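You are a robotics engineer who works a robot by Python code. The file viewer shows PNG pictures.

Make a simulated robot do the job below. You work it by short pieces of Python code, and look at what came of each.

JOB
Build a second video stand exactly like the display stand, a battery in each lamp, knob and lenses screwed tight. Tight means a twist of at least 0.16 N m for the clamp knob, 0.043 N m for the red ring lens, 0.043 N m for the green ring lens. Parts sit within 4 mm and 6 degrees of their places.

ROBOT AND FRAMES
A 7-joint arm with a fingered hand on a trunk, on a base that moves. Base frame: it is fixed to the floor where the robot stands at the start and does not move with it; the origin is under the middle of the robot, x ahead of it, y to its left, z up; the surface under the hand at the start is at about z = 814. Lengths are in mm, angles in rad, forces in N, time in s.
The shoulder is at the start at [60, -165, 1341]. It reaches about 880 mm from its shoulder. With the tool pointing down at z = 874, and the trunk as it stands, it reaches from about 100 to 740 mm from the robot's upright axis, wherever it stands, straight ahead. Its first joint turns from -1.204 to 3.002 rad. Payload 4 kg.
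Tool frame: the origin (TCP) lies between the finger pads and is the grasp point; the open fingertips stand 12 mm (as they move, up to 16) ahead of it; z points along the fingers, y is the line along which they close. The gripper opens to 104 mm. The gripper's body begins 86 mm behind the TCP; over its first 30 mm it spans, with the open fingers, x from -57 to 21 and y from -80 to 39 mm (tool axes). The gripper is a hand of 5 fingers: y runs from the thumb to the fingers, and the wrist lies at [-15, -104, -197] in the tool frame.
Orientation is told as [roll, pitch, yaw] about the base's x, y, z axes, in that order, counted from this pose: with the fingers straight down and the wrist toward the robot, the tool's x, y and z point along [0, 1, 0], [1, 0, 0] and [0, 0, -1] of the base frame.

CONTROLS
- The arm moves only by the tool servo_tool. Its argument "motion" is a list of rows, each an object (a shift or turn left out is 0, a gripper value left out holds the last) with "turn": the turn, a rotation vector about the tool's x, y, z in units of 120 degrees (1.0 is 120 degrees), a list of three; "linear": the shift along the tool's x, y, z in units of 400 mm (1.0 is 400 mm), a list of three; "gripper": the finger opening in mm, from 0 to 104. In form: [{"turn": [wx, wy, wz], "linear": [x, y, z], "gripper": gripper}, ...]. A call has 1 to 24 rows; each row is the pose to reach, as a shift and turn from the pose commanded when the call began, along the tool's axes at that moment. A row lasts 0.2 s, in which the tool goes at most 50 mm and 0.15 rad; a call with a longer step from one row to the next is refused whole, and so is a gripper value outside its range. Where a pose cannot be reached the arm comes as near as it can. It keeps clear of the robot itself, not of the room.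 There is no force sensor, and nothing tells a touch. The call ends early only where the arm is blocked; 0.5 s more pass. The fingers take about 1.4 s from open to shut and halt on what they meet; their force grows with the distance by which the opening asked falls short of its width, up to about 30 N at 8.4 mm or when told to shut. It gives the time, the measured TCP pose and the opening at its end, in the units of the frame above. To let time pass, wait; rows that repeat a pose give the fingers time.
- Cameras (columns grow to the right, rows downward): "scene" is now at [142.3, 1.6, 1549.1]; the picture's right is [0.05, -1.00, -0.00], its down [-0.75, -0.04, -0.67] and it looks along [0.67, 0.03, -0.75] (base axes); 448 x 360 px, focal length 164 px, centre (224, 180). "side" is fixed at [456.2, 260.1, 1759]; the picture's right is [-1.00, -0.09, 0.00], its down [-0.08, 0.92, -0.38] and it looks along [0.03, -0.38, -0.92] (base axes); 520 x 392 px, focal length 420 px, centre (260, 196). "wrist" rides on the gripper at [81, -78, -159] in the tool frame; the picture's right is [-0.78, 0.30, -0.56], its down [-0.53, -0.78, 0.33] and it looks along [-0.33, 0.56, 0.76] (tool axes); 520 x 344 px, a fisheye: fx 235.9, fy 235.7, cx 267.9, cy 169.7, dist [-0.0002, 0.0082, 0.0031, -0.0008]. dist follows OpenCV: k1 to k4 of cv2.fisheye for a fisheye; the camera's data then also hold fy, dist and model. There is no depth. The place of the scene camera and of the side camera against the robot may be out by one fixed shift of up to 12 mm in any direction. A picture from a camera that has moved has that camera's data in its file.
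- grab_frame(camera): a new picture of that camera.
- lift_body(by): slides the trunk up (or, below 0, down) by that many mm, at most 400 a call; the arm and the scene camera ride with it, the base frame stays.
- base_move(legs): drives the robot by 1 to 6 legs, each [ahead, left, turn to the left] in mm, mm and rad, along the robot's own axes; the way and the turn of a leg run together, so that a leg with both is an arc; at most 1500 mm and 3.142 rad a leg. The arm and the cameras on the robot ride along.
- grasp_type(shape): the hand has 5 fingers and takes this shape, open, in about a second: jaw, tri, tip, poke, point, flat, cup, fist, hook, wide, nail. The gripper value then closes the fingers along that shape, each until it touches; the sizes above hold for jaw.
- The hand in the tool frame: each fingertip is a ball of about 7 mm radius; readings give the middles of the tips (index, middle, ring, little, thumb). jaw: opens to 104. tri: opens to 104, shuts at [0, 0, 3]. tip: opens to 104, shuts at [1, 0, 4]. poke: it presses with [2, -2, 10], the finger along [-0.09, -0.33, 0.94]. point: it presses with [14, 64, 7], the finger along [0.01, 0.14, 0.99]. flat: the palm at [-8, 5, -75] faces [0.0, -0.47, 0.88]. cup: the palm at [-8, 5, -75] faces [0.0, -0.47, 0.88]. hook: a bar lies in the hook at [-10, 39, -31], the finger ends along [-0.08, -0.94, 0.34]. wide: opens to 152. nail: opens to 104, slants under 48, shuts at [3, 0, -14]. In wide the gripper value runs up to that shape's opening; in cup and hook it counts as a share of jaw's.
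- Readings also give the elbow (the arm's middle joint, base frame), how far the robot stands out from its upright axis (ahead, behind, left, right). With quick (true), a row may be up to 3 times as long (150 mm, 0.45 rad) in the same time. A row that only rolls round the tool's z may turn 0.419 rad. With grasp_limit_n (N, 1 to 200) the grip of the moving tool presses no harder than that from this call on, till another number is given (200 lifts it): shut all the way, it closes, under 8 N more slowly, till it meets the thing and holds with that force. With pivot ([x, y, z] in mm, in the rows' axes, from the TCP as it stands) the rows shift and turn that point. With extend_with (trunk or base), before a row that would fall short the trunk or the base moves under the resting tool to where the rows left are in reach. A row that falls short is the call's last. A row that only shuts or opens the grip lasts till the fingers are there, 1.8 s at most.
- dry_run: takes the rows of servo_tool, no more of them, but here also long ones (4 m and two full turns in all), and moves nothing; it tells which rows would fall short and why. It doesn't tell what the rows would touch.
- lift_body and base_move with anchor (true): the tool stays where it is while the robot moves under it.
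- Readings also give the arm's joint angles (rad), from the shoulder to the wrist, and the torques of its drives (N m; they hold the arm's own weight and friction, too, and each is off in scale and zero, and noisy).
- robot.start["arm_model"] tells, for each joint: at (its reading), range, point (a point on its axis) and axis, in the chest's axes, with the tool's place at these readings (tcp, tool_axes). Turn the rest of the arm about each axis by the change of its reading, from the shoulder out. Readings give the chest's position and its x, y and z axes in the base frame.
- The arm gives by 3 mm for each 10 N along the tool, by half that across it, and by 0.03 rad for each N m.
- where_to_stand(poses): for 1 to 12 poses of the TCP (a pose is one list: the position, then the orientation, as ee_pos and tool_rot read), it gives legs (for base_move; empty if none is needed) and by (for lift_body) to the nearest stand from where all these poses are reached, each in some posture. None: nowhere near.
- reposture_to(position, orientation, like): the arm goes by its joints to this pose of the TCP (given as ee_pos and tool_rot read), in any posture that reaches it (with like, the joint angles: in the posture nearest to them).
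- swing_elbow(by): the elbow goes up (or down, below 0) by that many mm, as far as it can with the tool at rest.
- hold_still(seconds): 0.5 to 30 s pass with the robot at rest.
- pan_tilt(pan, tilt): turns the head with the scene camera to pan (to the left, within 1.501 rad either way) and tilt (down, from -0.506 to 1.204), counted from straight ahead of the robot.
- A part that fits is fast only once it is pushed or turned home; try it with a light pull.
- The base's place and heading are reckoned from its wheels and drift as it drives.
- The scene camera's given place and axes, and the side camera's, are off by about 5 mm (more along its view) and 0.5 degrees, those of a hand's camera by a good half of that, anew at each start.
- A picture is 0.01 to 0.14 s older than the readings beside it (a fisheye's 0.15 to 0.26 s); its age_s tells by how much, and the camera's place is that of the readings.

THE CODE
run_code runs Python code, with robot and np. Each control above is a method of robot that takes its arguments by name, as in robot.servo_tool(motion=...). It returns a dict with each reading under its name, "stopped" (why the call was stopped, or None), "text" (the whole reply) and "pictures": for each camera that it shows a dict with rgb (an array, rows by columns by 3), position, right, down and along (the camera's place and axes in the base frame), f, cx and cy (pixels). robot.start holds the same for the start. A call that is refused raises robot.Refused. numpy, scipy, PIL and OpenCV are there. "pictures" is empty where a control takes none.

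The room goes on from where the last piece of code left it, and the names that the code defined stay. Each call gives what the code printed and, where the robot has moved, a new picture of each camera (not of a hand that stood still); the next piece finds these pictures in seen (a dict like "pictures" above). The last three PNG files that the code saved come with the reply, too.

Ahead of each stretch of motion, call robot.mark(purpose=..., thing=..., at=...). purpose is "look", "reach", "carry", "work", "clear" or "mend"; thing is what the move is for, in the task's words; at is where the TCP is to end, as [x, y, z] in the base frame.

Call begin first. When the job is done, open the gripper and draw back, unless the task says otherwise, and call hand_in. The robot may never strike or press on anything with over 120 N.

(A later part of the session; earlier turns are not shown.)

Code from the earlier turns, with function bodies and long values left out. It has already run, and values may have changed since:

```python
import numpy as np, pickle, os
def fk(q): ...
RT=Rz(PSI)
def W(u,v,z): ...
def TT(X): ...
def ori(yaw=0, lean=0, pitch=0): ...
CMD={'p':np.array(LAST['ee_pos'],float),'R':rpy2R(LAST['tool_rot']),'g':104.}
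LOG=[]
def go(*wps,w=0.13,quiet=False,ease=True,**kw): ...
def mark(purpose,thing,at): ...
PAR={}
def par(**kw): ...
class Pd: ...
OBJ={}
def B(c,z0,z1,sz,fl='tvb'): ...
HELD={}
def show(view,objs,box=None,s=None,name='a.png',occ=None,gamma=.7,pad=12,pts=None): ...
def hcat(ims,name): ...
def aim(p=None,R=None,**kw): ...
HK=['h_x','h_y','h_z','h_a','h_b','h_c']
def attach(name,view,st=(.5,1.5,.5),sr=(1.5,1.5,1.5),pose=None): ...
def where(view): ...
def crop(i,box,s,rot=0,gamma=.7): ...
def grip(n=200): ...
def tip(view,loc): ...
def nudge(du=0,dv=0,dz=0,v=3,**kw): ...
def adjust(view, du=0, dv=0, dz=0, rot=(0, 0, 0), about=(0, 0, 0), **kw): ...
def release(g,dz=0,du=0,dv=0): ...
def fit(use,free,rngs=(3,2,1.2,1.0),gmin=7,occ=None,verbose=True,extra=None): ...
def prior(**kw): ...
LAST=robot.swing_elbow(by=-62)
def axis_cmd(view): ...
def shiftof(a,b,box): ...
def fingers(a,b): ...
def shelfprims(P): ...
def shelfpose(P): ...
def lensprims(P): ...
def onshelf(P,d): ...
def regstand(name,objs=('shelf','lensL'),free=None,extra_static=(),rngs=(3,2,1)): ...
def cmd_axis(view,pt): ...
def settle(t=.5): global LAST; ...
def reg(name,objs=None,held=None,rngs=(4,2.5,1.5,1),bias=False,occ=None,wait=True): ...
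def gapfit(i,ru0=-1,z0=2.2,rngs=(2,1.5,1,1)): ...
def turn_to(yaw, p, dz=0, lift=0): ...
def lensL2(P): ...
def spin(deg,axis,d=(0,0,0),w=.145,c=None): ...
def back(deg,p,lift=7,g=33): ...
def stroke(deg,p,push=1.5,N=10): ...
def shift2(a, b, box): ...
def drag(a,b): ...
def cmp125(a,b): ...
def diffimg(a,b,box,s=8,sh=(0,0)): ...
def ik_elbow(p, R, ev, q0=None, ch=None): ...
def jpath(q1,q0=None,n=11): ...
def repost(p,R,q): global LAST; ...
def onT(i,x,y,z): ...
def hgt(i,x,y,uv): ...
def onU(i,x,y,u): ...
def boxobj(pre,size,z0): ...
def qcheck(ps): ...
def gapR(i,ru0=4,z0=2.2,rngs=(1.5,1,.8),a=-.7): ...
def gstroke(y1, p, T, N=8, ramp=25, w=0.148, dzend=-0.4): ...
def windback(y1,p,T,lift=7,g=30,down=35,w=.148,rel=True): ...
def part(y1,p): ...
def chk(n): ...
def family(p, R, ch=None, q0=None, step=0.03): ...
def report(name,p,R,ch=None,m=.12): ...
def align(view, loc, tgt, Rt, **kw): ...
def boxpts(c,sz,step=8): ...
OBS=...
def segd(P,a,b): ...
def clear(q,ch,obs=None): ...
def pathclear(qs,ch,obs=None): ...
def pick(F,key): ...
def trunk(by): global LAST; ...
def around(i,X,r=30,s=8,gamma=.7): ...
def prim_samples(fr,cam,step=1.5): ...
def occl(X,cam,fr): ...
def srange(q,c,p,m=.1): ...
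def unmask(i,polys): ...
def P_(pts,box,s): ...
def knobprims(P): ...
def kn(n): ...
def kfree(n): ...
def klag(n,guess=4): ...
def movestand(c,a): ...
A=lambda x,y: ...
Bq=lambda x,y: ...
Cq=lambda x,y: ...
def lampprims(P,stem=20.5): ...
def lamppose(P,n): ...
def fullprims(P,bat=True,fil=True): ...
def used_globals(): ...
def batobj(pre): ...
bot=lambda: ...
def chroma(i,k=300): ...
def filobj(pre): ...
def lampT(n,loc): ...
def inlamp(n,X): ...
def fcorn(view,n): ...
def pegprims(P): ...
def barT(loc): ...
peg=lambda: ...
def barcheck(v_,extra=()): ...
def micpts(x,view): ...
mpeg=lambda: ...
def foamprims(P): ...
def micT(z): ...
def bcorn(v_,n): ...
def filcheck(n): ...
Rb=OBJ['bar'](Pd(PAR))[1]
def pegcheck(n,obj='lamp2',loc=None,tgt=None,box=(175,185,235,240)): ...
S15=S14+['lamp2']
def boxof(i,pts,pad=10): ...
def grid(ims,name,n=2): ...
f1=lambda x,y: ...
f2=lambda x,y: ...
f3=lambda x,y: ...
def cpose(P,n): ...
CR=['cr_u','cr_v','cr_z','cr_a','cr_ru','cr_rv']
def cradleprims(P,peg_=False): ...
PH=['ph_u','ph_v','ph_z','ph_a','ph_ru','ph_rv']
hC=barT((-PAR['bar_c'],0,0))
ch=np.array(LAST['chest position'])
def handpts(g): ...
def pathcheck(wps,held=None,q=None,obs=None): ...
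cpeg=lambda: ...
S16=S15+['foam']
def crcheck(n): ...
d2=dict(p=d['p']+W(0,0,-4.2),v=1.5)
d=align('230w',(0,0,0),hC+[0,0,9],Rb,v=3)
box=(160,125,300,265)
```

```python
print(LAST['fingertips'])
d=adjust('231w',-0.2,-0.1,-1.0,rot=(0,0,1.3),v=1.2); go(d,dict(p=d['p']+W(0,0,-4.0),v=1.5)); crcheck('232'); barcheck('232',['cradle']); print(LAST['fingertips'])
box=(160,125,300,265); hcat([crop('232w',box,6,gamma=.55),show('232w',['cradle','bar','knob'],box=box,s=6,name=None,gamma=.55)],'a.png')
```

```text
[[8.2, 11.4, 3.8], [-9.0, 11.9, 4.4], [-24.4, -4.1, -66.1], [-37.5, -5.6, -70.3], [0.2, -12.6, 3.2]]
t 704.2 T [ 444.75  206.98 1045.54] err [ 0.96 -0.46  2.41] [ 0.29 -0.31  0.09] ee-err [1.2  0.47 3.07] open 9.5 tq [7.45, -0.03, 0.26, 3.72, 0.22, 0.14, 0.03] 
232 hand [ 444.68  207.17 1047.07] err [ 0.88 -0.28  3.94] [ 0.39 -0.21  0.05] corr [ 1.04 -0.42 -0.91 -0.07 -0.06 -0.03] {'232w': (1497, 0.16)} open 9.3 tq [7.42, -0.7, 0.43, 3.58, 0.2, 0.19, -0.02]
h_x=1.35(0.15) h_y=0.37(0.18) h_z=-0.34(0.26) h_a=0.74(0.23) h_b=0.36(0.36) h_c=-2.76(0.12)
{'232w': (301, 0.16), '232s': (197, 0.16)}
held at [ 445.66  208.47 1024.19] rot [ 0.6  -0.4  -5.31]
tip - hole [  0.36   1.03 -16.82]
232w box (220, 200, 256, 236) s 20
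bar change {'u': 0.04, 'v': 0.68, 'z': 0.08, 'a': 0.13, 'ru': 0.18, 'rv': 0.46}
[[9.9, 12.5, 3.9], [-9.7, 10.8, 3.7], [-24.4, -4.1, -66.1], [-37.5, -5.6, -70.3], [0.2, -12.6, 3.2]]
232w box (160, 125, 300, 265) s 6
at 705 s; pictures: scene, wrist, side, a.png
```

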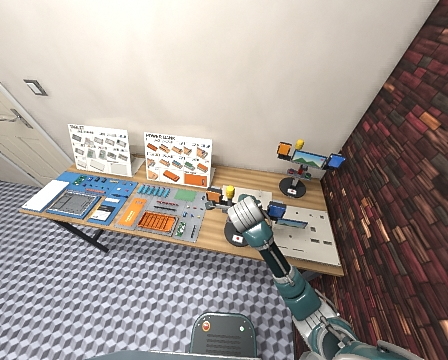

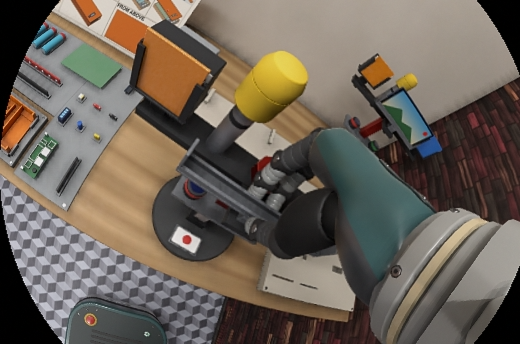

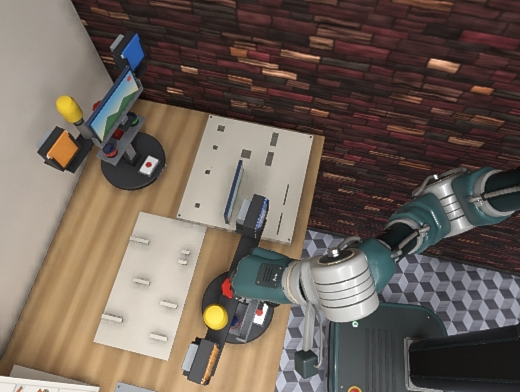

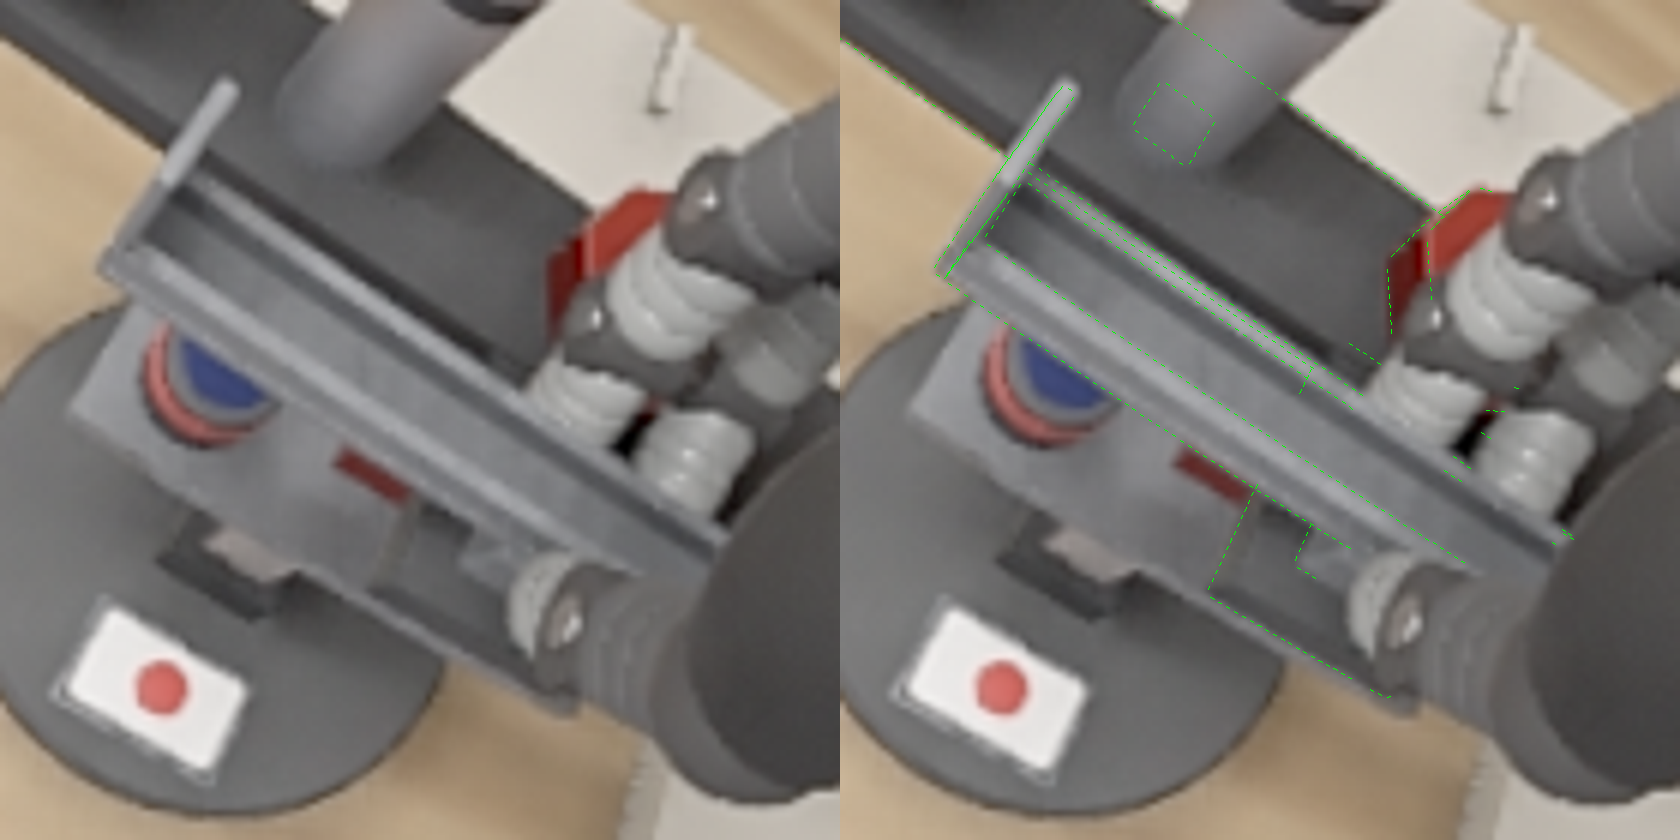

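```python
nudge(dz=7.0,v=2); crcheck('233'); barcheck('233',['cradle']); print(LAST['fingertips'])
box=(160,125,300,265); hcat([crop('233w',box,6,gamma=.55),show('233w',['cradle','bar','knob'],box=box,s=6,name=None,gamma=.55)],'a.png')
```

```text
t 705.8 T [ 443.41  207.82 1048.26] err [-0.38  0.38 -1.88] [0.23 0.05 0.03] ee-err [ 0.11 -1.09 -2.13] open 9.0 tq [11.34, -2.05, 1.0, 7.58, -0.24, 0.92, 0.06] 
233 hand [ 444.51  207.2  1048.42] err [ 0.71 -0.24 -1.72] [ 0.26 -0.02  0.06] corr [ 0.21 -0.59  0.26  0.04  0.02 -0.07] {'233w': (1474, 0.17)} open 9.0 tq [11.31, -2.07, 1.19, 7.89, -0.28, 1.12, 0.13]
h_x=1.16(0.13) h_y=0.55(0.17) h_z=0.49(0.25) h_a=0.42(0.22) h_b=0.21(0.36) h_c=-2.92(0.12)
{'233w': (295, 0.18), '233s': (194, 0.15)}
held at [ 445.59  208.24 1024.7 ] rot [ 0.14 -0.37 -5.46]
tip - hole [  0.28   0.67 -16.3 ]
233w box (220, 200, 256, 236) s 20
bar change {'u': 0.13, 'v': 0.34, 'z': -0.27, 'a': 0.05, 'ru': 0.14, 'rv': 0.23}
[[10.3, 13.3, 3.6], [-9.3, 12.2, 3.8], [-24.4, -4.1, -66.1], [-37.5, -5.6, -70.3], [0.2, -12.6, 3.2]]
233w box (160, 125, 300, 265) s 6
at 706 s; pictures: scene, wrist, side, a.png
```

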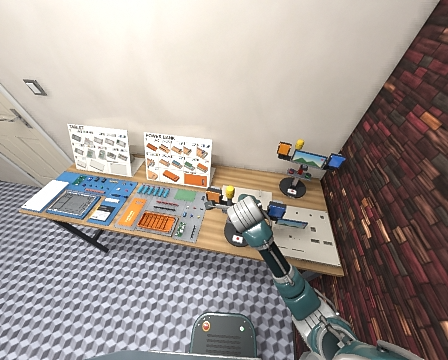

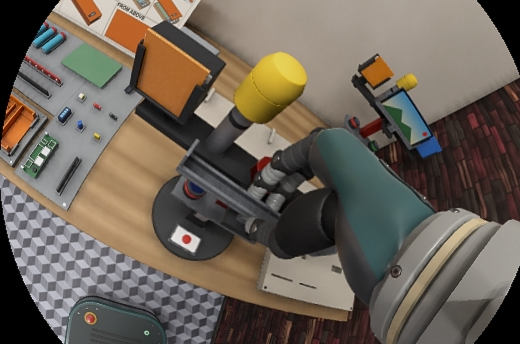

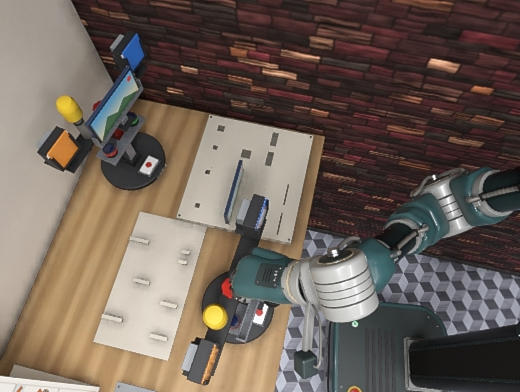

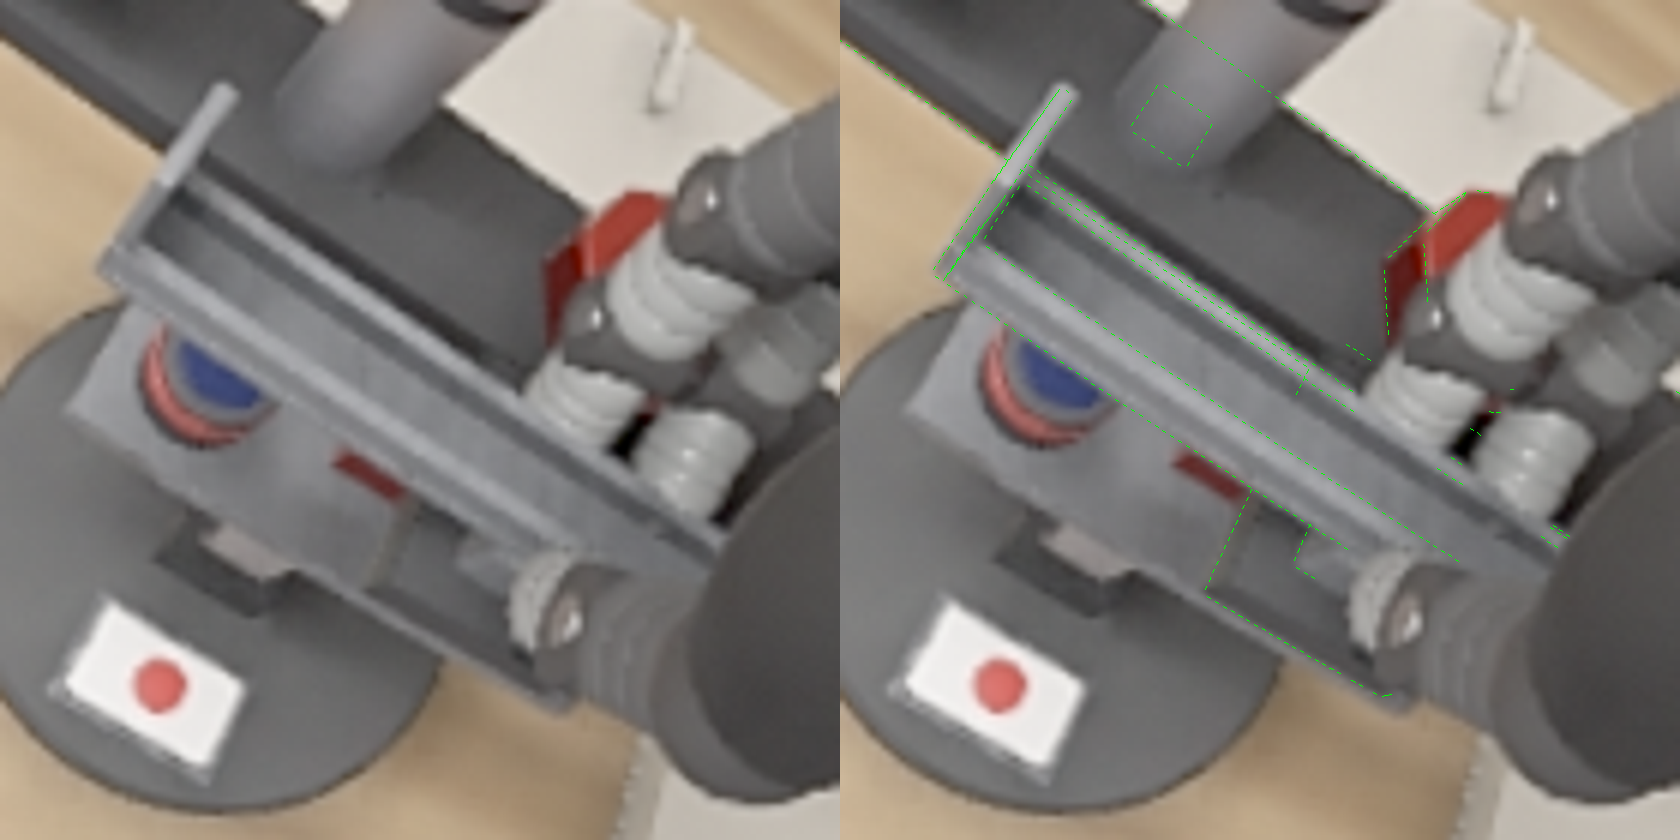

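```python
mark('clear','phone cradle',CMD['p']+W(0,0,-2))
release(20,dz=-2.2,du=-0.5)
HELD.clear(); OBJ['cradle']=lambda P:(*cpose(P,'cr'),cradleprims(P))
par(cr_u=(445.5,1),cr_v=(207.8,1),cr_z=(1024.1,.5),cr_a=(-5.2,1),cr_ru=(0,.7),cr_rv=(0,.7))
reg('234',S15,occ=['cradle']); fit({'234w':['cradle'],'234s':['cradle']},CR,rngs=(2.5,1.5,1),occ=S16); barcheck('234',['cradle']); print(LAST['fingertips'],LAST['joint angles'])
for lean in(0,-8,-15):
    F=family(W(*(hC+[0,0,102])),ori(-5.2,lean))
    print('lean',lean,[(e.round().tolist(),round(q[5],2),round(m,2)) for q,m,e in F[::6] if m>-.1 and e[2]<1400])
```

```text
234 hand [ 442.99  209.02 1048.  ] err [-0.31  1.57  0.06] [ 0.27 -0.03  0.22] corr [-0.5  -0.29 -0.38  0.05  0.02 -0.07] {'234w': (1405, 0.16)} open 19.1 tq [9.54, -0.12, 1.51, 5.24, -0.31, 0.65, 0.07]
cr_u=445.77(0.18) cr_v=208.19(0.15) cr_z=1024.18(0.23) cr_a=-5.44(0.11) cr_ru=0.26(0.22) cr_rv=-0.37(0.37)
{'234w': (315, 0.15), '234s': (199, 0.17)}
bar change {'u': -0.01, 'v': 0.1, 'z': -0.01, 'a': 0.08, 'ru': 0.14, 'rv': 0.34}
[[10.4, 18.6, 4.2], [-9.3, 16.2, 4.2], [-24.9, -5.6, -63.3], [-36.1, -6.7, -68.8], [-0.7, -17.6, 2.8]] [0.202, 0.223, -0.586, 2.138, -0.18, -1.716, 0.756]
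lean 0 [([365.0, -112.0, 1381.0], np.float64(-1.57), np.float64(0.3)), ([352.0, -118.0, 1329.0], np.float64(-1.68), np.float64(0.3)), ([335.0, -115.0, 1279.0], np.float64(-1.78), np.float64(0.23)), ([314.0, -104.0, 1230.0], np.float64(-1.86), np.float64(0.14)), ([288.0, -82.0, 1185.0], np.float64(-1.93), np.float64(0.08)), ([258.0, -52.0, 1145.0], np.float64(-1.97), np.float64(0.03)), ([226.0, -12.0, 1114.0], np.float64(-1.99), np.float64(0.02)), ([186.0, 45.0, 1090.0], np.float64(-1.96), np.float64(0.05)), ([152.0, 100.0, 1084.0], np.float64(-1.89), np.float64(0.11)), ([121.0, 160.0, 1093.0], np.float64(-1.8), np.float64(0.09))]
lean -8 [([346.0, -142.0, 1369.0], np.float64(-1.46), np.float64(0.25)), ([333.0, -146.0, 1321.0], np.float64(-1.55), np.float64(0.25)), ([315.0, -142.0, 1273.0], np.float64(-1.64), np.float64(0.25)), ([294.0, -129.0, 1226.0], np.float64(-1.72), np.float64(0.25)), ([268.0, -105.0, 1180.0], np.float64(-1.79), np.float64(0.21)), ([238.0, -70.0, 1139.0], np.float64(-1.85), np.float64(0.16)), ([206.0, -25.0, 1106.0], np.float64(-1.88), np.float64(0.13)), ([168.0, 38.0, 1084.0], np.float64(-1.87), np.float64(0.14)), ([138.0, 99.0, 1080.0], np.float64(-1.83), np.float64(0.18)), ([111.0, 163.0, 1093.0], np.float64(-1.76), np.float64(0.07))]
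lean -15 [([327.0, -166.0, 1357.0], np.float64(-1.35), np.float64(0.22)), ([313.0, -168.0, 1313.0], np.float64(-1.43), np.float64(0.22)), ([295.0, -163.0, 1268.0], np.float64(-1.51), np.float64(0.22)), ([274.0, -149.0, 1222.0], np.float64(-1.58), np.float64(0.22)), ([248.0, -125.0, 1176.0], np.float64(-1.66), np.float64(0.22)), ([218.0, -87.0, 1134.0], np.float64(-1.72), np.float64(0.22)), ([187.0, -37.0, 1101.0], np.float64(-1.77), np.float64(0.22)), ([151.0, 32.0, 1079.0], np.float64(-1.78), np.float64(0.22)), ([125.0, 97.0, 1077.0], np.float64(-1.77), np.float64(0.22)), ([103.0, 164.0, 1092.0], np.float64(-1.72), np.float64(0.06))]
at 707 s; pictures: scene, wrist, side
```

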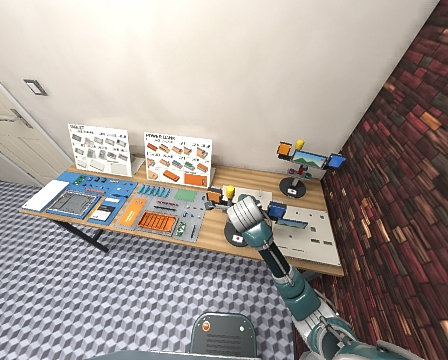

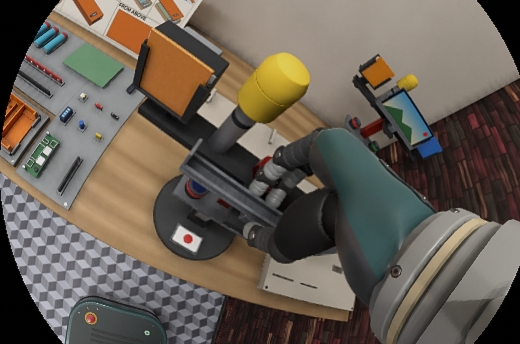

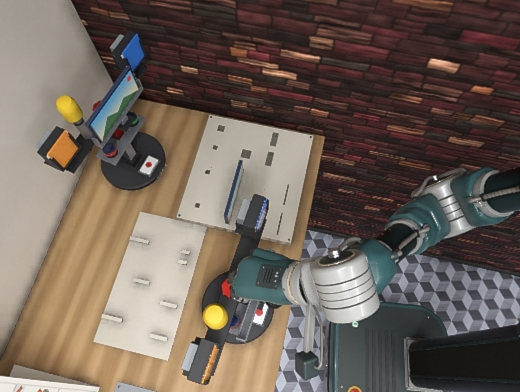

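```python
Rcr=cpose(Pd(PAR),'cr')[1]; oc=cpose(Pd(PAR),'cr')[0]
OBS['cradle']=np.vstack([boxpts((0,0,19.5),(16,152,10)),boxpts((0,75,29),(16,2,30)),boxpts((0,-75,29),(16,2,30))])@Rcr.T+oc
OBS['tray']=boxpts((557,-43,847),(10,144,49))
S17=S15+['cradle']; S18=S17+['foam']
op,Rp=cpose(Pd(PAR),'ph'); lean=-12
Rg=RT@Rp@RT.T@ori(0,lean); pg=RT@(op+Rp@[0,0,-18]); upv=RT@Rp[:,2]; print(TT(pg))
Rs=ori(-5.4,lean); ps=W(*(oc+[0,0,87.7-18]))
w1=[dict(p=CMD['p']+W(0,0,30),v=12,b=10),dict(p=W(400,170,1088),R=ori(-4,-6),b=30),dict(p=W(400,20,1040),R=ori(0,-10),b=50),dict(p=W(440,-50,975),b=45),dict(p=pg+upv*75,R=Rg,g=22,b=25),dict(p=pg+upv*36,v=20)]
qs=pathcheck(w1)
php=(boxpts((0,0,-17.5),(8.3,144,71))@RT.T)@ori(0,lean)
w2=w1+[dict(p=pg),dict(p=pg+upv*35,g=4,b=10),dict(p=W(440,-55,985),R=ori(0,lean),b=60),dict(p=W(405,0,1070),b=45),dict(p=W(408,185,1127),R=Rs,b=25),dict(p=ps+W(0,0,33),b=3),dict(p=ps+W(0,0,13))]
qs=pathcheck(w2,php)
w3=w1+[dict(p=pg),dict(p=pg+upv*35,g=4,b=10),dict(p=W(520,-50,1170),R=ori(0,lean),b=50),dict(p=W(447,200,1170),R=Rs,b=25),dict(p=ps+W(0,0,33),b=3),dict(p=ps+W(0,0,13))]
qs=pathcheck(w3,php)
```

```text
[557.2  -43.08 853.42]
end q [ 0.05  0.56 -0.08  1.44  0.69 -0.73  0.13] elbow [ 120.54 -129.91 1119.9 ] min elbow v -173.0 min wrist v -99.0 limit margins [0.81 0.61 1.99 0.11 2.18 0.2  2.26]
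clearance upper,fore,wrist,hand,cam [241. 112.  95.  30.  28.] at [ 1 15 15  0 15] of 16
fingers [  2.  12.  19.  24.   7.  12.  10.  18.  46.  71.  85.  92.  92.  96. 104. 112.]
end q [ 0.28  0.31 -0.5   2.26  0.09 -1.75  0.91] elbow [ 181.94  -36.82 1098.79] min elbow v -187.0 min wrist v -106.0 limit margins [0.79 0.61 1.99 0.07 2.15 0.17 2.1 ]
clearance upper,fore,wrist,hand,cam [224. 111.  94.  30.  27.] at [29 16 16  0 15] of 31
fingers [  3.  12.  20.  24.   7.  12.   9.  22.  50.  75.  87.  92.  92.  97. 107. 120. 130. 113.  99.  95.  91.  81.  66.  42.  21.  24.  32.  42.  51.  27.  27.]
held [  0.   0.   2.  15.  24.  25.  25.  43.  38.  33.  51.  61.  80.  99. 115. 120. 125. 116.  90.  67.  47.  30.  36.  46.  28.  18.  19.  21.  11.   4.   5.]
end q [ 0.38  0.45 -0.63  2.26  0.19 -1.73  1.08] elbow [ 209.94  -76.71 1124.8 ] min elbow v -200.0 min wrist v -104.0 limit margins [0.8  0.61 1.94 0.11 2.01 0.14 1.92]
clearance upper,fore,wrist,hand,cam [199. 111.  94.  30.  27.] at [30 16 16  0 15] of 33
fingers [  3.  12.  20.  24.   7.  12.   9.  22.  50.  75.  87.  92.  92.  97. 107. 120. 129. 112.  93.  88.  89.  88.  87.  89.  81.  59.  50.  49.  50.  64.  32.
  27.  27.]
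held [  0.   0.   2.  15.  24.  25.  25.  43.  38.  33.  51.  61.  80.  99. 115. 120. 125. 116.  88.  54.  39.  36.  34.  30.   9.  10.  10.  10.  10.  12.  20.
   4.   5.]
at 707 s; pictures: none, as the robot has not moved
```

```python
w1=[dict(p=CMD['p']+W(0,0,28),v=12,b=10),dict(p=W(392,195,1078),R=ori(-4,0),g=16,b=25),dict(p=W(385,50,1000),R=ori(0,-4),b=50),dict(p=W(440,-35,945),R=ori(0,-10),b=45),dict(p=pg+upv*70,R=Rg,g=22,b=25),dict(p=pg+upv*36,v=20)]
qs=pathcheck(w1)
w2=w1+[dict(p=pg),dict(p=pg+upv*35,g=4,b=10),dict(p=W(440,-40,935),R=ori(0,lean),b=45),dict(p=W(400,30,1000),b=45),dict(p=W(408,200,1125),R=Rs,b=25),dict(p=ps+W(0,0,33),b=3),dict(p=ps+W(0,0,13))]
qs=pathcheck(w2,php)
```

```text
end q [ 0.07  0.68 -0.24  1.44  0.71 -0.64  0.29] elbow [ 129.58 -160.68 1142.87] min elbow v -198.0 min wrist v -99.0 limit margins [0.82 0.61 1.98 0.15 2.16 0.16 2.25]
clearance upper,fore,wrist,hand,cam [242. 112.  95.  30.  28.] at [ 1 15 15  0 15] of 16
fingers [  2.  11.  16.  23.  13.   4.  26.  21.  21.  49.  73.  82.  91.  96. 104. 112.]
end q [ 0.27  0.3  -0.5   2.26  0.08 -1.75  0.9 ] elbow [ 180.47  -34.51 1097.64] min elbow v -201.0 min wrist v -99.0 limit margins [0.78 0.61 1.99 0.1  2.13 0.16 2.1 ]
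clearance upper,fore,wrist,hand,cam [225. 111.  94.  30.  27.] at [28 15 15  0 12] of 30
fingers [  3.  12.  16.  24.   8.   6.  24.  17.  31.  63.  79.  88.  94. 101. 112. 131. 121. 105.  90.  85.  68.  38.  18.  15.  17.  10.  35.  47.  27.  27.]
held [  0.   1.   1.  31.  35.  37.  41.  50.  52.  51.  64.  72.  88. 107. 116. 126. 120. 110.  90.  73.  51.  45.  36.  23.  22.  18.  22.  14.   4.   5.]
at 707 s; pictures: none, as the robot has not moved
```

```python
def elb(qs): print('elbow v',np.round([TT(fk(x)[2][3]+ch)[1] for x in qs]))
w1=[dict(p=CMD['p']+W(0,0,30),v=12,b=10),dict(p=W(448,185,1132),R=ori(-4,-8),b=25),dict(p=W(515,50,1140),R=ori(0,-4),b=25),dict(p=W(552,-35,1080),R=ori(0,-3),b=45),dict(p=pg+upv*90,R=Rg,g=22,b=25),dict(p=pg+upv*36,v=20)]
qs=pathcheck(w1); elb(qs)
w2=w1+[dict(p=pg),dict(p=pg+upv*35,g=4,b=10),dict(p=W(545,-40,1080),R=ori(0,-4),b=50),dict(p=W(530,0,1175),R=ori(0,-4),b=30),dict(p=W(447,195,1172),R=Rs,b=25),dict(p=ps+W(0,0,33),b=3),dict(p=ps+W(0,0,13))]
qs=pathcheck(w2,php); elb(qs)
w2=w1+[dict(p=pg),dict(p=pg+upv*35,g=4,b=10),dict(p=W(440,-40,935),R=ori(0,-6),b=45),dict(p=W(398,30,1000),b=45),dict(p=W(400,200,1122),R=Rs,b=25),dict(p=ps+W(0,0,33),b=3),dict(p=ps+W(0,0,13))]
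qs=pathcheck(w2,php); elb(qs)
for j in range(len(LOG)-14,len(LOG)): print(TT(LOG[j][0]['p']).round(),TT(LOG[j][1]['elbow']).round())
```

```text
end q [ 0.05  0.4   0.11  1.44  0.64 -0.83 -0.06] elbow [ 116.61  -85.47 1096.84] min elbow v -113.0 min wrist v -99.0 limit margins [1.19 0.61 1.99 0.24 2.22 0.15 2.26]
clearance upper,fore,wrist,hand,cam [227. 112.  95.  30.  27.] at [ 4 16 16  0 13] of 17
fingers [  3.  13.  24.  40.  35.  16.  19.  17.  28.  57.  70.  77.  82.  88.  95. 104. 112.]
elbow v [ -10.   -6.   -5.   -8.  -25.  -48.  -69.  -89. -103. -113. -115. -109. -103.  -99.  -95.  -91.  -87.]
end q [ 0.24  0.23 -0.44  2.26  0.03 -1.76  0.81] elbow [ 168.18  -14.45 1088.98] min elbow v -118.0 min wrist v -99.0 limit margins [1.19 0.61 1.99 0.2  2.2  0.05 2.19]
clearance upper,fore,wrist,hand,cam [197. 105.  88.  30.  20.] at [30 20 20  0 20] of 34
fingers [  3.  12.  24.  39.  37.  16.  19.  17.  25.  54.  69.  76.  81.  87.  93. 102. 112. 133. 121. 100.  84.  80.  78.  75.  71.  66.  62.  55.  53.  54.  65.
  34.  27.  27.]
held [  0.   0.   2.   2.   4.   2.   2.   2.  18.  33.  43.  45.  55.  75.  91. 108. 117. 127. 120. 107.  74.  48.  43.  38.  32.  25.  12.   9.  13.  14.  11.
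  20.   4.   5.]
elbow v [ -10.   -6.   -5.   -8.  -23.  -46.  -67.  -87. -101. -112. -115. -110. -104.  -99.  -95.  -91.  -87.  -81.  -85.  -91.  -98. -105. -113. -119. -120. -118.
 -106.  -87.  -66.  -43.  -19.   -6.  -11.  -16.]
end q [ 0.14 -0.02 -0.28  2.26 -0.14 -1.74  0.52] elbow [ 127.81   64.   1074.12] min elbow v -113.0 min wrist v -99.0 limit margins [0.84 0.37 1.99 0.09 2.19 0.15 2.26]
clearance upper,fore,wrist,hand,cam [227. 111.  94.  30.  26.] at [ 4 17 17  0 19] of 32
fingers [  3.  13.  24.  39.  36.  16.  19.  17.  26.  56.  70.  77.  82.  88.  94. 103. 114. 136. 118. 100.  84.  75.  57.  31.  17.  19.  15.  15.  42.  46.  27.
  27.]
held [  0.   0.   2.   2.   3.   3.   2.   3.  19.  34.  44.  45.  57.  76.  93. 109. 117. 129. 119. 107.  91.  76.  55.  49.  36.  26.  26.  24.  30.  15.   4.
   5.]
elbow v [ -10.   -6.   -5.   -8.  -24.  -47.  -68.  -88. -102. -112. -115. -110. -103.  -99.  -95.  -91.  -87.  -80.  -86.  -91.  -96.  -97.  -92.  -81.  -66.  -45.
  -21.    6.   35.   61.   67.   62.]
[ 472.   85. 1093.] [ 151. -164. 1150.]
[ 472.   85. 1094.] [ 155. -168. 1152.]
[ 472.   85. 1092.] [ 153. -166. 1151.]
[500. -44. 872.] [  76.  -65. 1084.]
[501. -44. 847.] [  74.  -58. 1081.]
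[501. -44. 847.] [  74.  -59. 1078.]
[501. -44. 887.] [  78.  -60. 1084.]
[ 445.  207. 1072.] [ 157.   13. 1082.]
[ 444.  207. 1068.] [ 168.   -5. 1086.]
[ 444.  207. 1063.] [ 166.   -4. 1086.]
[ 444.  208. 1048.] [ 155.   -5. 1083.]
[ 444.  207. 1043.] [ 157.  -11. 1080.]
[ 444.  207. 1050.] [ 158.   -9. 1086.]
[ 443.  207. 1048.] [ 155.  -13. 1084.]
at 707 s; pictures: none, as the robot has not moved
```

```python
mark('reach','phone',pg)
w1=[dict(p=CMD['p']+W(0,0,30),v=12,b=10),dict(p=W(448,185,1134),R=ori(-4,-9),b=25),dict(p=W(515,50,1143),R=ori(0,-5),b=25),dict(p=W(552,-35,1080),R=ori(0,-5),b=45),dict(p=pg+upv*90,R=Rg,g=22,b=25),dict(p=pg+upv*38,v=20)]
go(*w1)
reg('235',['t1','base','dbase'],bias=True,occ=['phone'])
for k in PH: prior(**{k:(PAR[k],1.)})
fit({'235w':['phone'],'235s':['phone'],'234s':['phone']},PH,rngs=(2.5,1.5,1),occ=['lamp2']); show('235w',['phone'],pad=25); print(LAST['fingertips'],TT(LAST['elbow']))
```

```text
t 711.5 T [553.65 -43.89 889.52] err [-0.64 -0.78 -1.78] [ 0.04 -0.03 -0.06] ee-err [-0.06 -1.08 -0.3 ] open 20.7 tq [9.98, 7.98, 2.31, 6.54, 0.32, 0.73, 0.11] 
235 hand [554.21 -44.48 890.3 ] err [-0.08 -1.37 -1.  ] [ 0.04  0.   -0.08] corr [0.28 0.18 0.31 0.02 0.02 0.01] {'235w': (618, 0.13)} open 20.7 tq [9.77, 7.75, 2.35, 6.47, 0.39, 0.79, 0.06]
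ph_u=553.52(0.31) ph_v=-43.59(0.38) ph_z=870.52(0.68) ph_a=-1.60(0.28) ph_ru=0.07(0.66) ph_rv=-5.75(0.71)
{'235w': (85, 0.31), '235s': (36, 0.39), '234s': (42, 0.42)}
235w box (152, 154, 298, 250) s 8
[[8.9, 17.9, 3.3], [-8.8, 18.1, 3.7], [-25.4, -6.4, -54.6], [-35.8, -8.4, -61.7], [0.0, -18.9, 3.0]] [ 113.19  -82.81 1093.9 ]
at 712 s; pictures: scene, wrist, side, a.png
```

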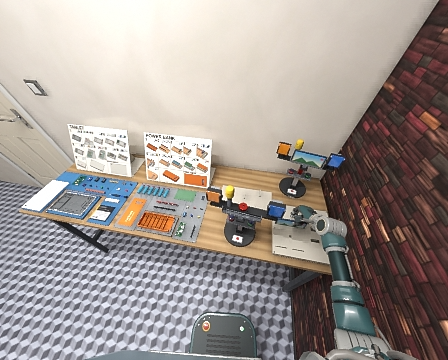

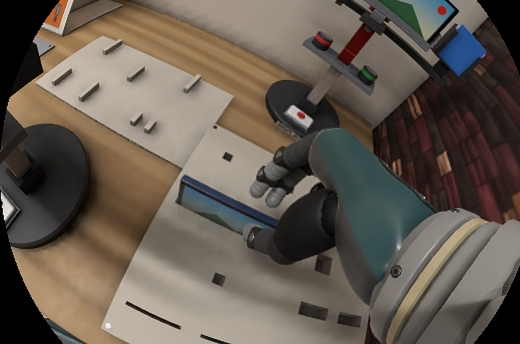

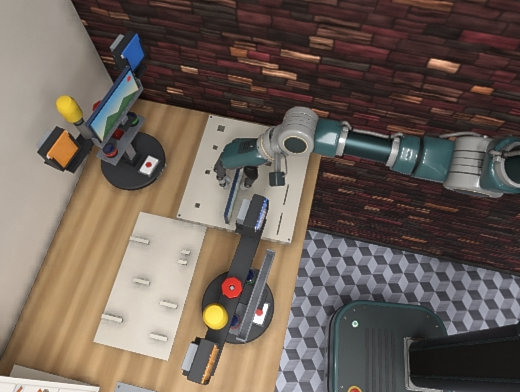

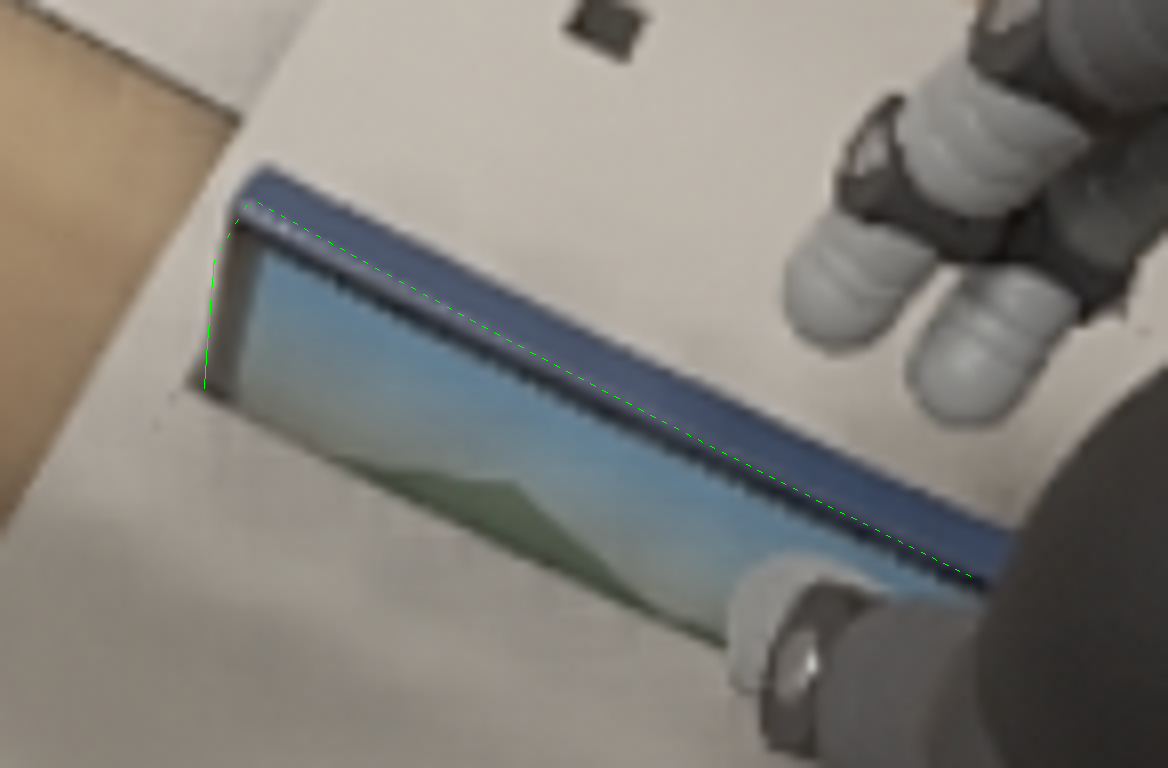

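```python
ims=[]
for rv_ in(-4.4,0,4.4):
    u=560+np.sin(np.radians(rv_))*(871.4-816)
    par(ph_u=(u,1),ph_v=(-43.1,1),ph_z=(871.5,.5),ph_a=(.2,.5),ph_ru=(0,.3),ph_rv=(rv_,1.5))
    ims.append(show('235w',['phone'],box=(165,165,290,245),s=6,name=None)); ims.append(show('235s',['phone'],box=(215,160,255,230),s=7,name=None))
grid(ims,'a.png')
hcat([crop(i,(215,150,255,230),8) for i in['223s','227s','228s','234s','235s']],'b.png')
```

```text
235w box (165, 165, 290, 245) s 6
235s box (215, 160, 255, 230) s 7
235w box (165, 165, 290, 245) s 6
235s box (215, 160, 255, 230) s 7
235w box (165, 165, 290, 245) s 6
235s box (215, 160, 255, 230) s 7
at 712 s; pictures: a.png, b.png
```

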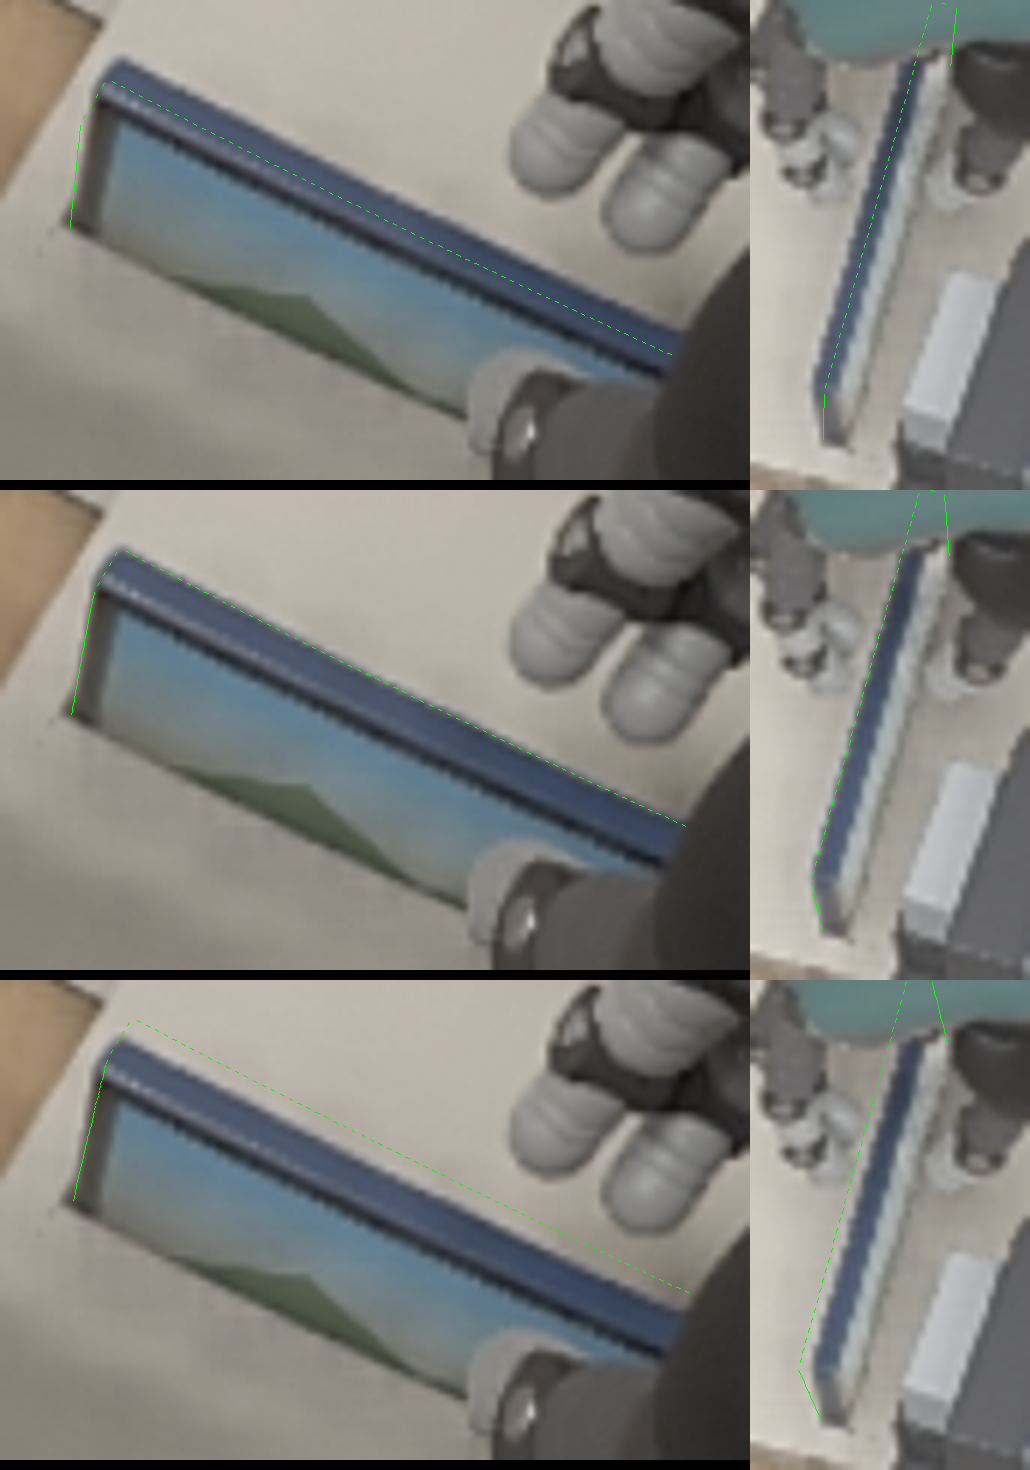

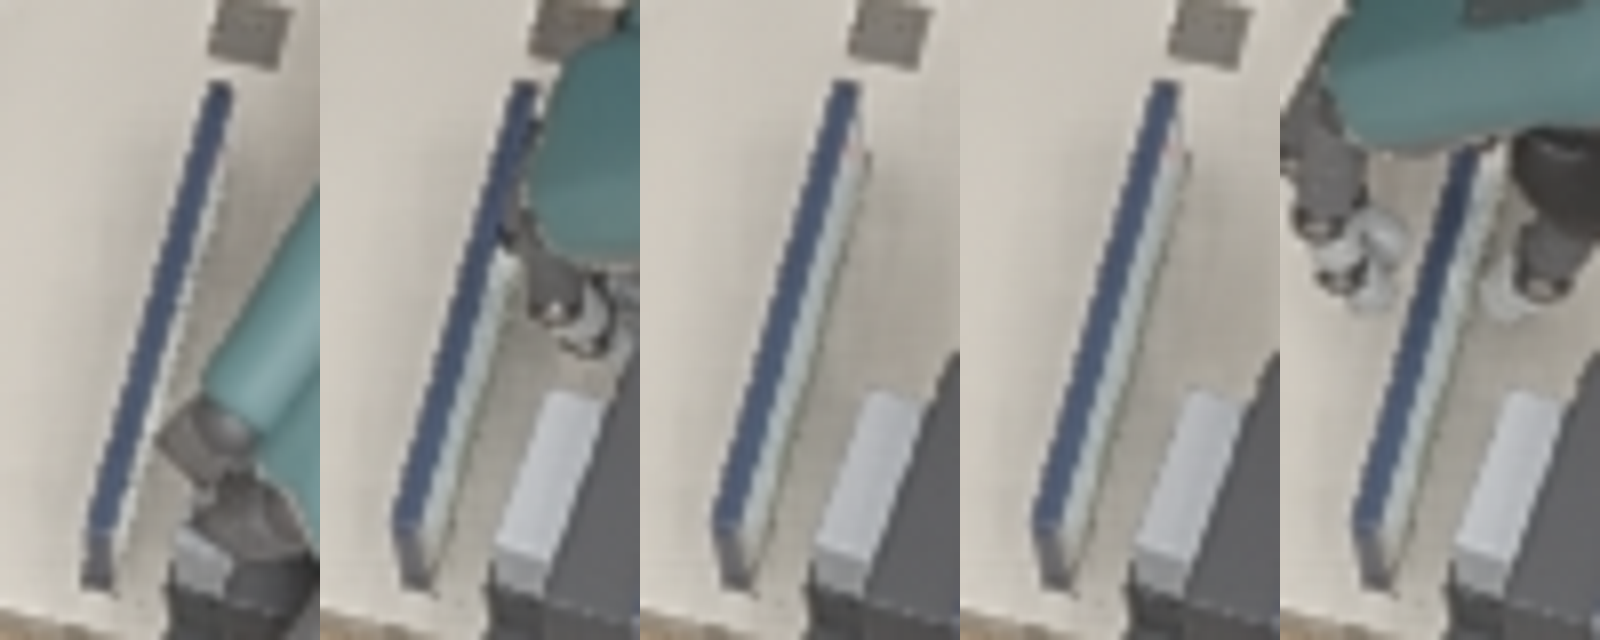

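```python
par(ph_u=(560,1),ph_v=(-43.1,1),ph_z=(871.5,.5),ph_a=(.2,.5),ph_ru=(0,.3),ph_rv=(0,1.5))
fit({'235w':['phone'],'228s':['phone'],'234s':['phone'],'227w':['phone']},PH,rngs=(1.5,1,1),occ=['lamp2'])
op,Rp=cpose(Pd(PAR),'ph'); Rg=ori(PAR['ph_a'],-12); pg=W(op[0]+0.4,op[1],op[2]-18); print(TT(pg))
go(aim(pg+W(0,0,30),Rg,v=6,b=4),aim(pg,Rg,v=9))
reg('236',['t1','base','dbase'],bias=True,occ=['phone']); show('236w',['phone'],pad=25); print(LAST['fingertips'])
```

```text
ph_u=560.26(0.18) ph_v=-42.72(0.15) ph_z=871.87(0.29) ph_a=0.25(0.15) ph_ru=0.15(0.22) ph_rv=0.15(0.61)
{'235w': (96, 0.14), '228s': (67, 0.11), '234s': (67, 0.11), '227w': (74, 0.13)}
[560.66 -42.72 853.87]
t 713.3 T [559.48 -41.33 853.46] err [-1.26  0.03 -1.41] [-0.03  0.01  0.19] ee-err [-0.52 -0.9  -1.97] open 20.7 tq [10.91, 6.92, 2.09, 6.48, 0.31, 0.78, 0.07] 
236 hand [559.76 -41.55 853.77] err [-0.99 -0.19 -1.1 ] [0.01 0.05 0.29] corr [ 0.13 -0.02 -0.38  0.05 -0.1   0.01] {'236w': (622, 0.16)} open 20.7 tq [10.4, 7.03, 2.11, 6.37, 0.37, 0.72, 0.03]
236w box (155, 134, 311, 233) s 8
[[8.9, 17.9, 3.3], [-8.8, 18.1, 3.7], [-25.4, -6.4, -54.6], [-35.8, -8.4, -61.7], [0.0, -18.9, 3.0]]
at 714 s; pictures: scene, wrist, side, a.png
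```

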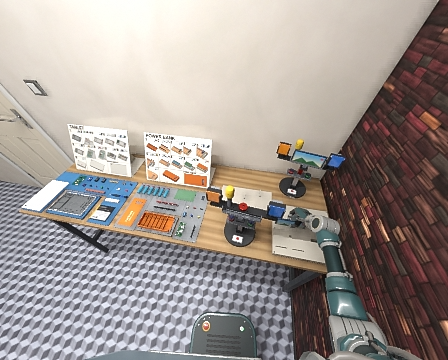

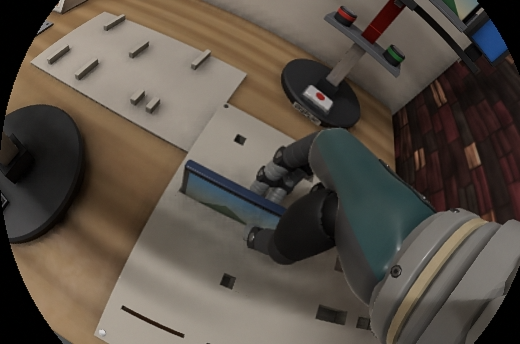

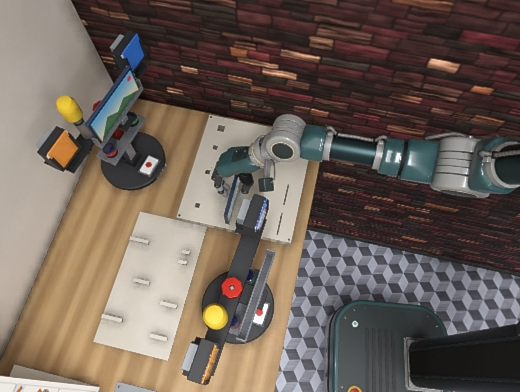

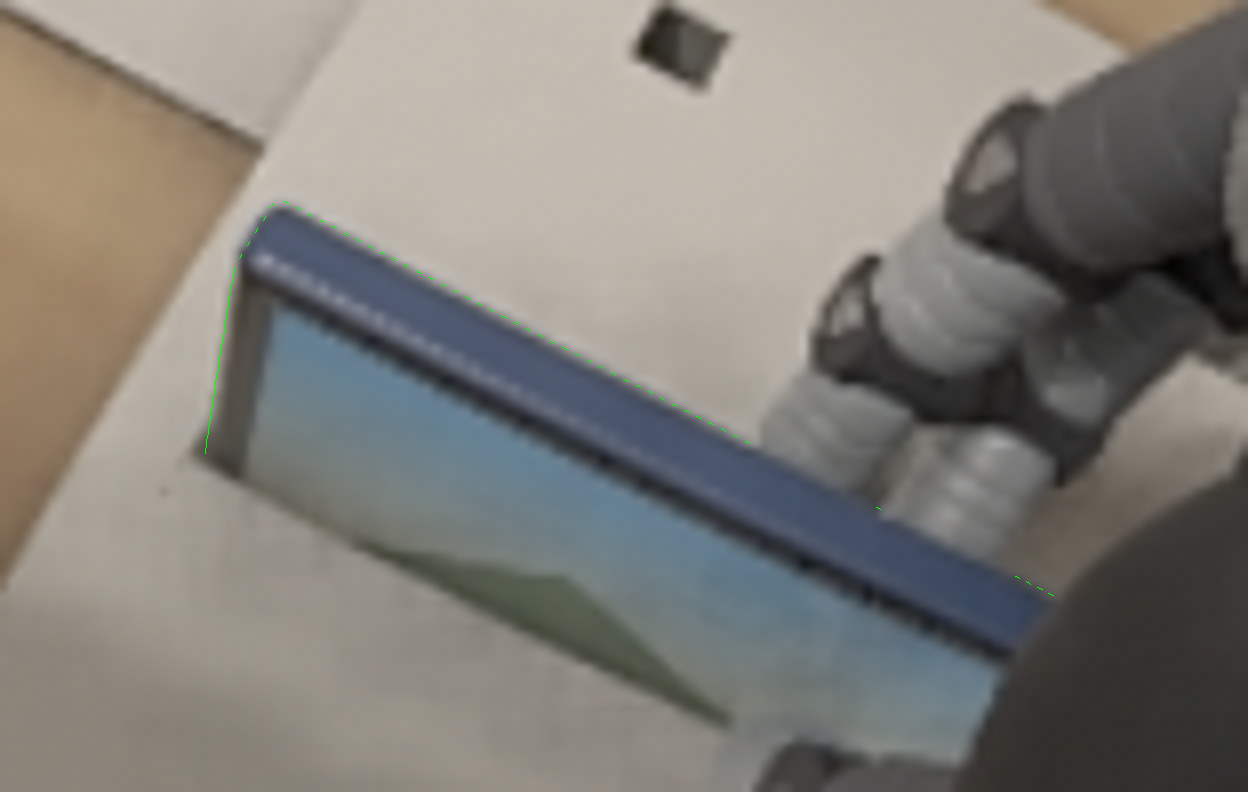

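```python
grip(22)
reg('237',['t1','base','dbase'],occ=['phone'])
for k in PH: prior(**{k:(PAR[k],.7)})
fit({'237w':['phone'],'237s':['phone']},PH,rngs=(1.5,1,1),occ=['lamp2'])
attach('phone','237w')
par(ph_H=(71,2),ph_bw=(4,1),ph_bt=(3.5,1),ph_bb=(3.5,1))
def phoneprims(P): return [B((0,0),-P.ph_H,0,(P.ph_T,P.ph_W),'tvbs'),B((-P.ph_T/2-.03,0),-P.ph_H+P.ph_bb,-P.ph_bt,(.04,P.ph_W-2*P.ph_bw),'tvbsn')]
OBJ['phone']=lambda P:(*cpose(P,'ph'),phoneprims(P)); OBJ['dphone']=lambda P:(*cpose(P,'dp'),phoneprims(P))
mark('carry','phone',W(*(oc+[0,0,69.7])))
go(dict(p=CMD['p']+W(0,0,24),v=6),dict(p=CMD['p']+W(0,0,42),v=12))
reg('238',['t1','base','dbase'],held='phone')
fit({'238w':['phone']},HK,rngs=(1.5,1,1)); where('238w')
box=(160,140,300,260); hcat([crop('238w',box,6,gamma=.55),show('238w',['phone'],box=box,s=6,name=None,gamma=.55)],'a.png'); print(LAST['fingertips'])
```

```text
t 715.3 T [559.75 -41.05 853.56] err [-0.99  0.31 -1.31] [-0.03 -0.06  0.16] ee-err [-0.27 -0.57 -1.87] open 2.8 tq [10.56, 7.71, 2.27, 6.44, 0.25, 0.69, -0.02] 
[[7.6, 7.5, 4.4], [-10.2, 6.9, 4.3], [-24.6, -6.9, -60.5], [-36.0, -7.8, -66.8], [-1.5, -11.5, 2.1]]
237 hand [560.01 -40.78 853.31] err [-0.73  0.58 -1.56] [ 0.04 -0.08  0.31] corr [ 0.86  0.14 -0.22  0.06 -0.04 -0.  ] {'237w': (630, 0.18)} open 3.0 tq [10.52, 8.54, 2.66, 6.19, 0.21, 0.68, 0.01]
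ph_u=559.79(0.27) ph_v=-43.57(0.22) ph_z=871.36(0.49) ph_a=0.28(0.29) ph_ru=-0.25(0.43) ph_rv=0.12(0.61)
{'237w': (77, 0.12), '237s': (46, 0.14)}
in hand [  1.02  -0.23 -18.23]
t 717.5 T [561.56 -40.56 896.21] err [ 0.82  0.8  -0.66] [-0.11  0.02  0.19] ee-err [-0.08 -0.44 -1.07] open 1.4 tq [11.6, 7.76, 2.52, 6.55, 0.55, 1.0, 0.01] 
238 hand [561.19 -41.23 896.41] err [ 0.45  0.12 -0.46] [0.01 0.   0.31] corr [-0.48  0.06 -0.46  0.11 -0.05 -0.03] {'238w': (667, 0.16)} open 1.5 tq [11.06, 8.04, 2.68, 6.78, 0.51, 0.9, 0.05]
h_x=-0.14(0.21) h_y=-0.41(0.37) h_z=0.02(0.49) h_a=-0.38(0.29) h_b=0.14(0.29) h_c=-0.75(0.36)
{'238w': (105, 0.48)}
held at [560.58 -44.15 914.41] rot [-0.67  0.33 -0.47]
238w box (160, 140, 300, 260) s 6
[[13.9, 2.8, 3.5], [-10.8, 7.0, 4.0], [-25.1, -3.8, -65.7], [-37.2, -6.2, -70.5], [-1.4, -11.8, 2.6]]
at 718 s; pictures: scene, wrist, side, a.png
```

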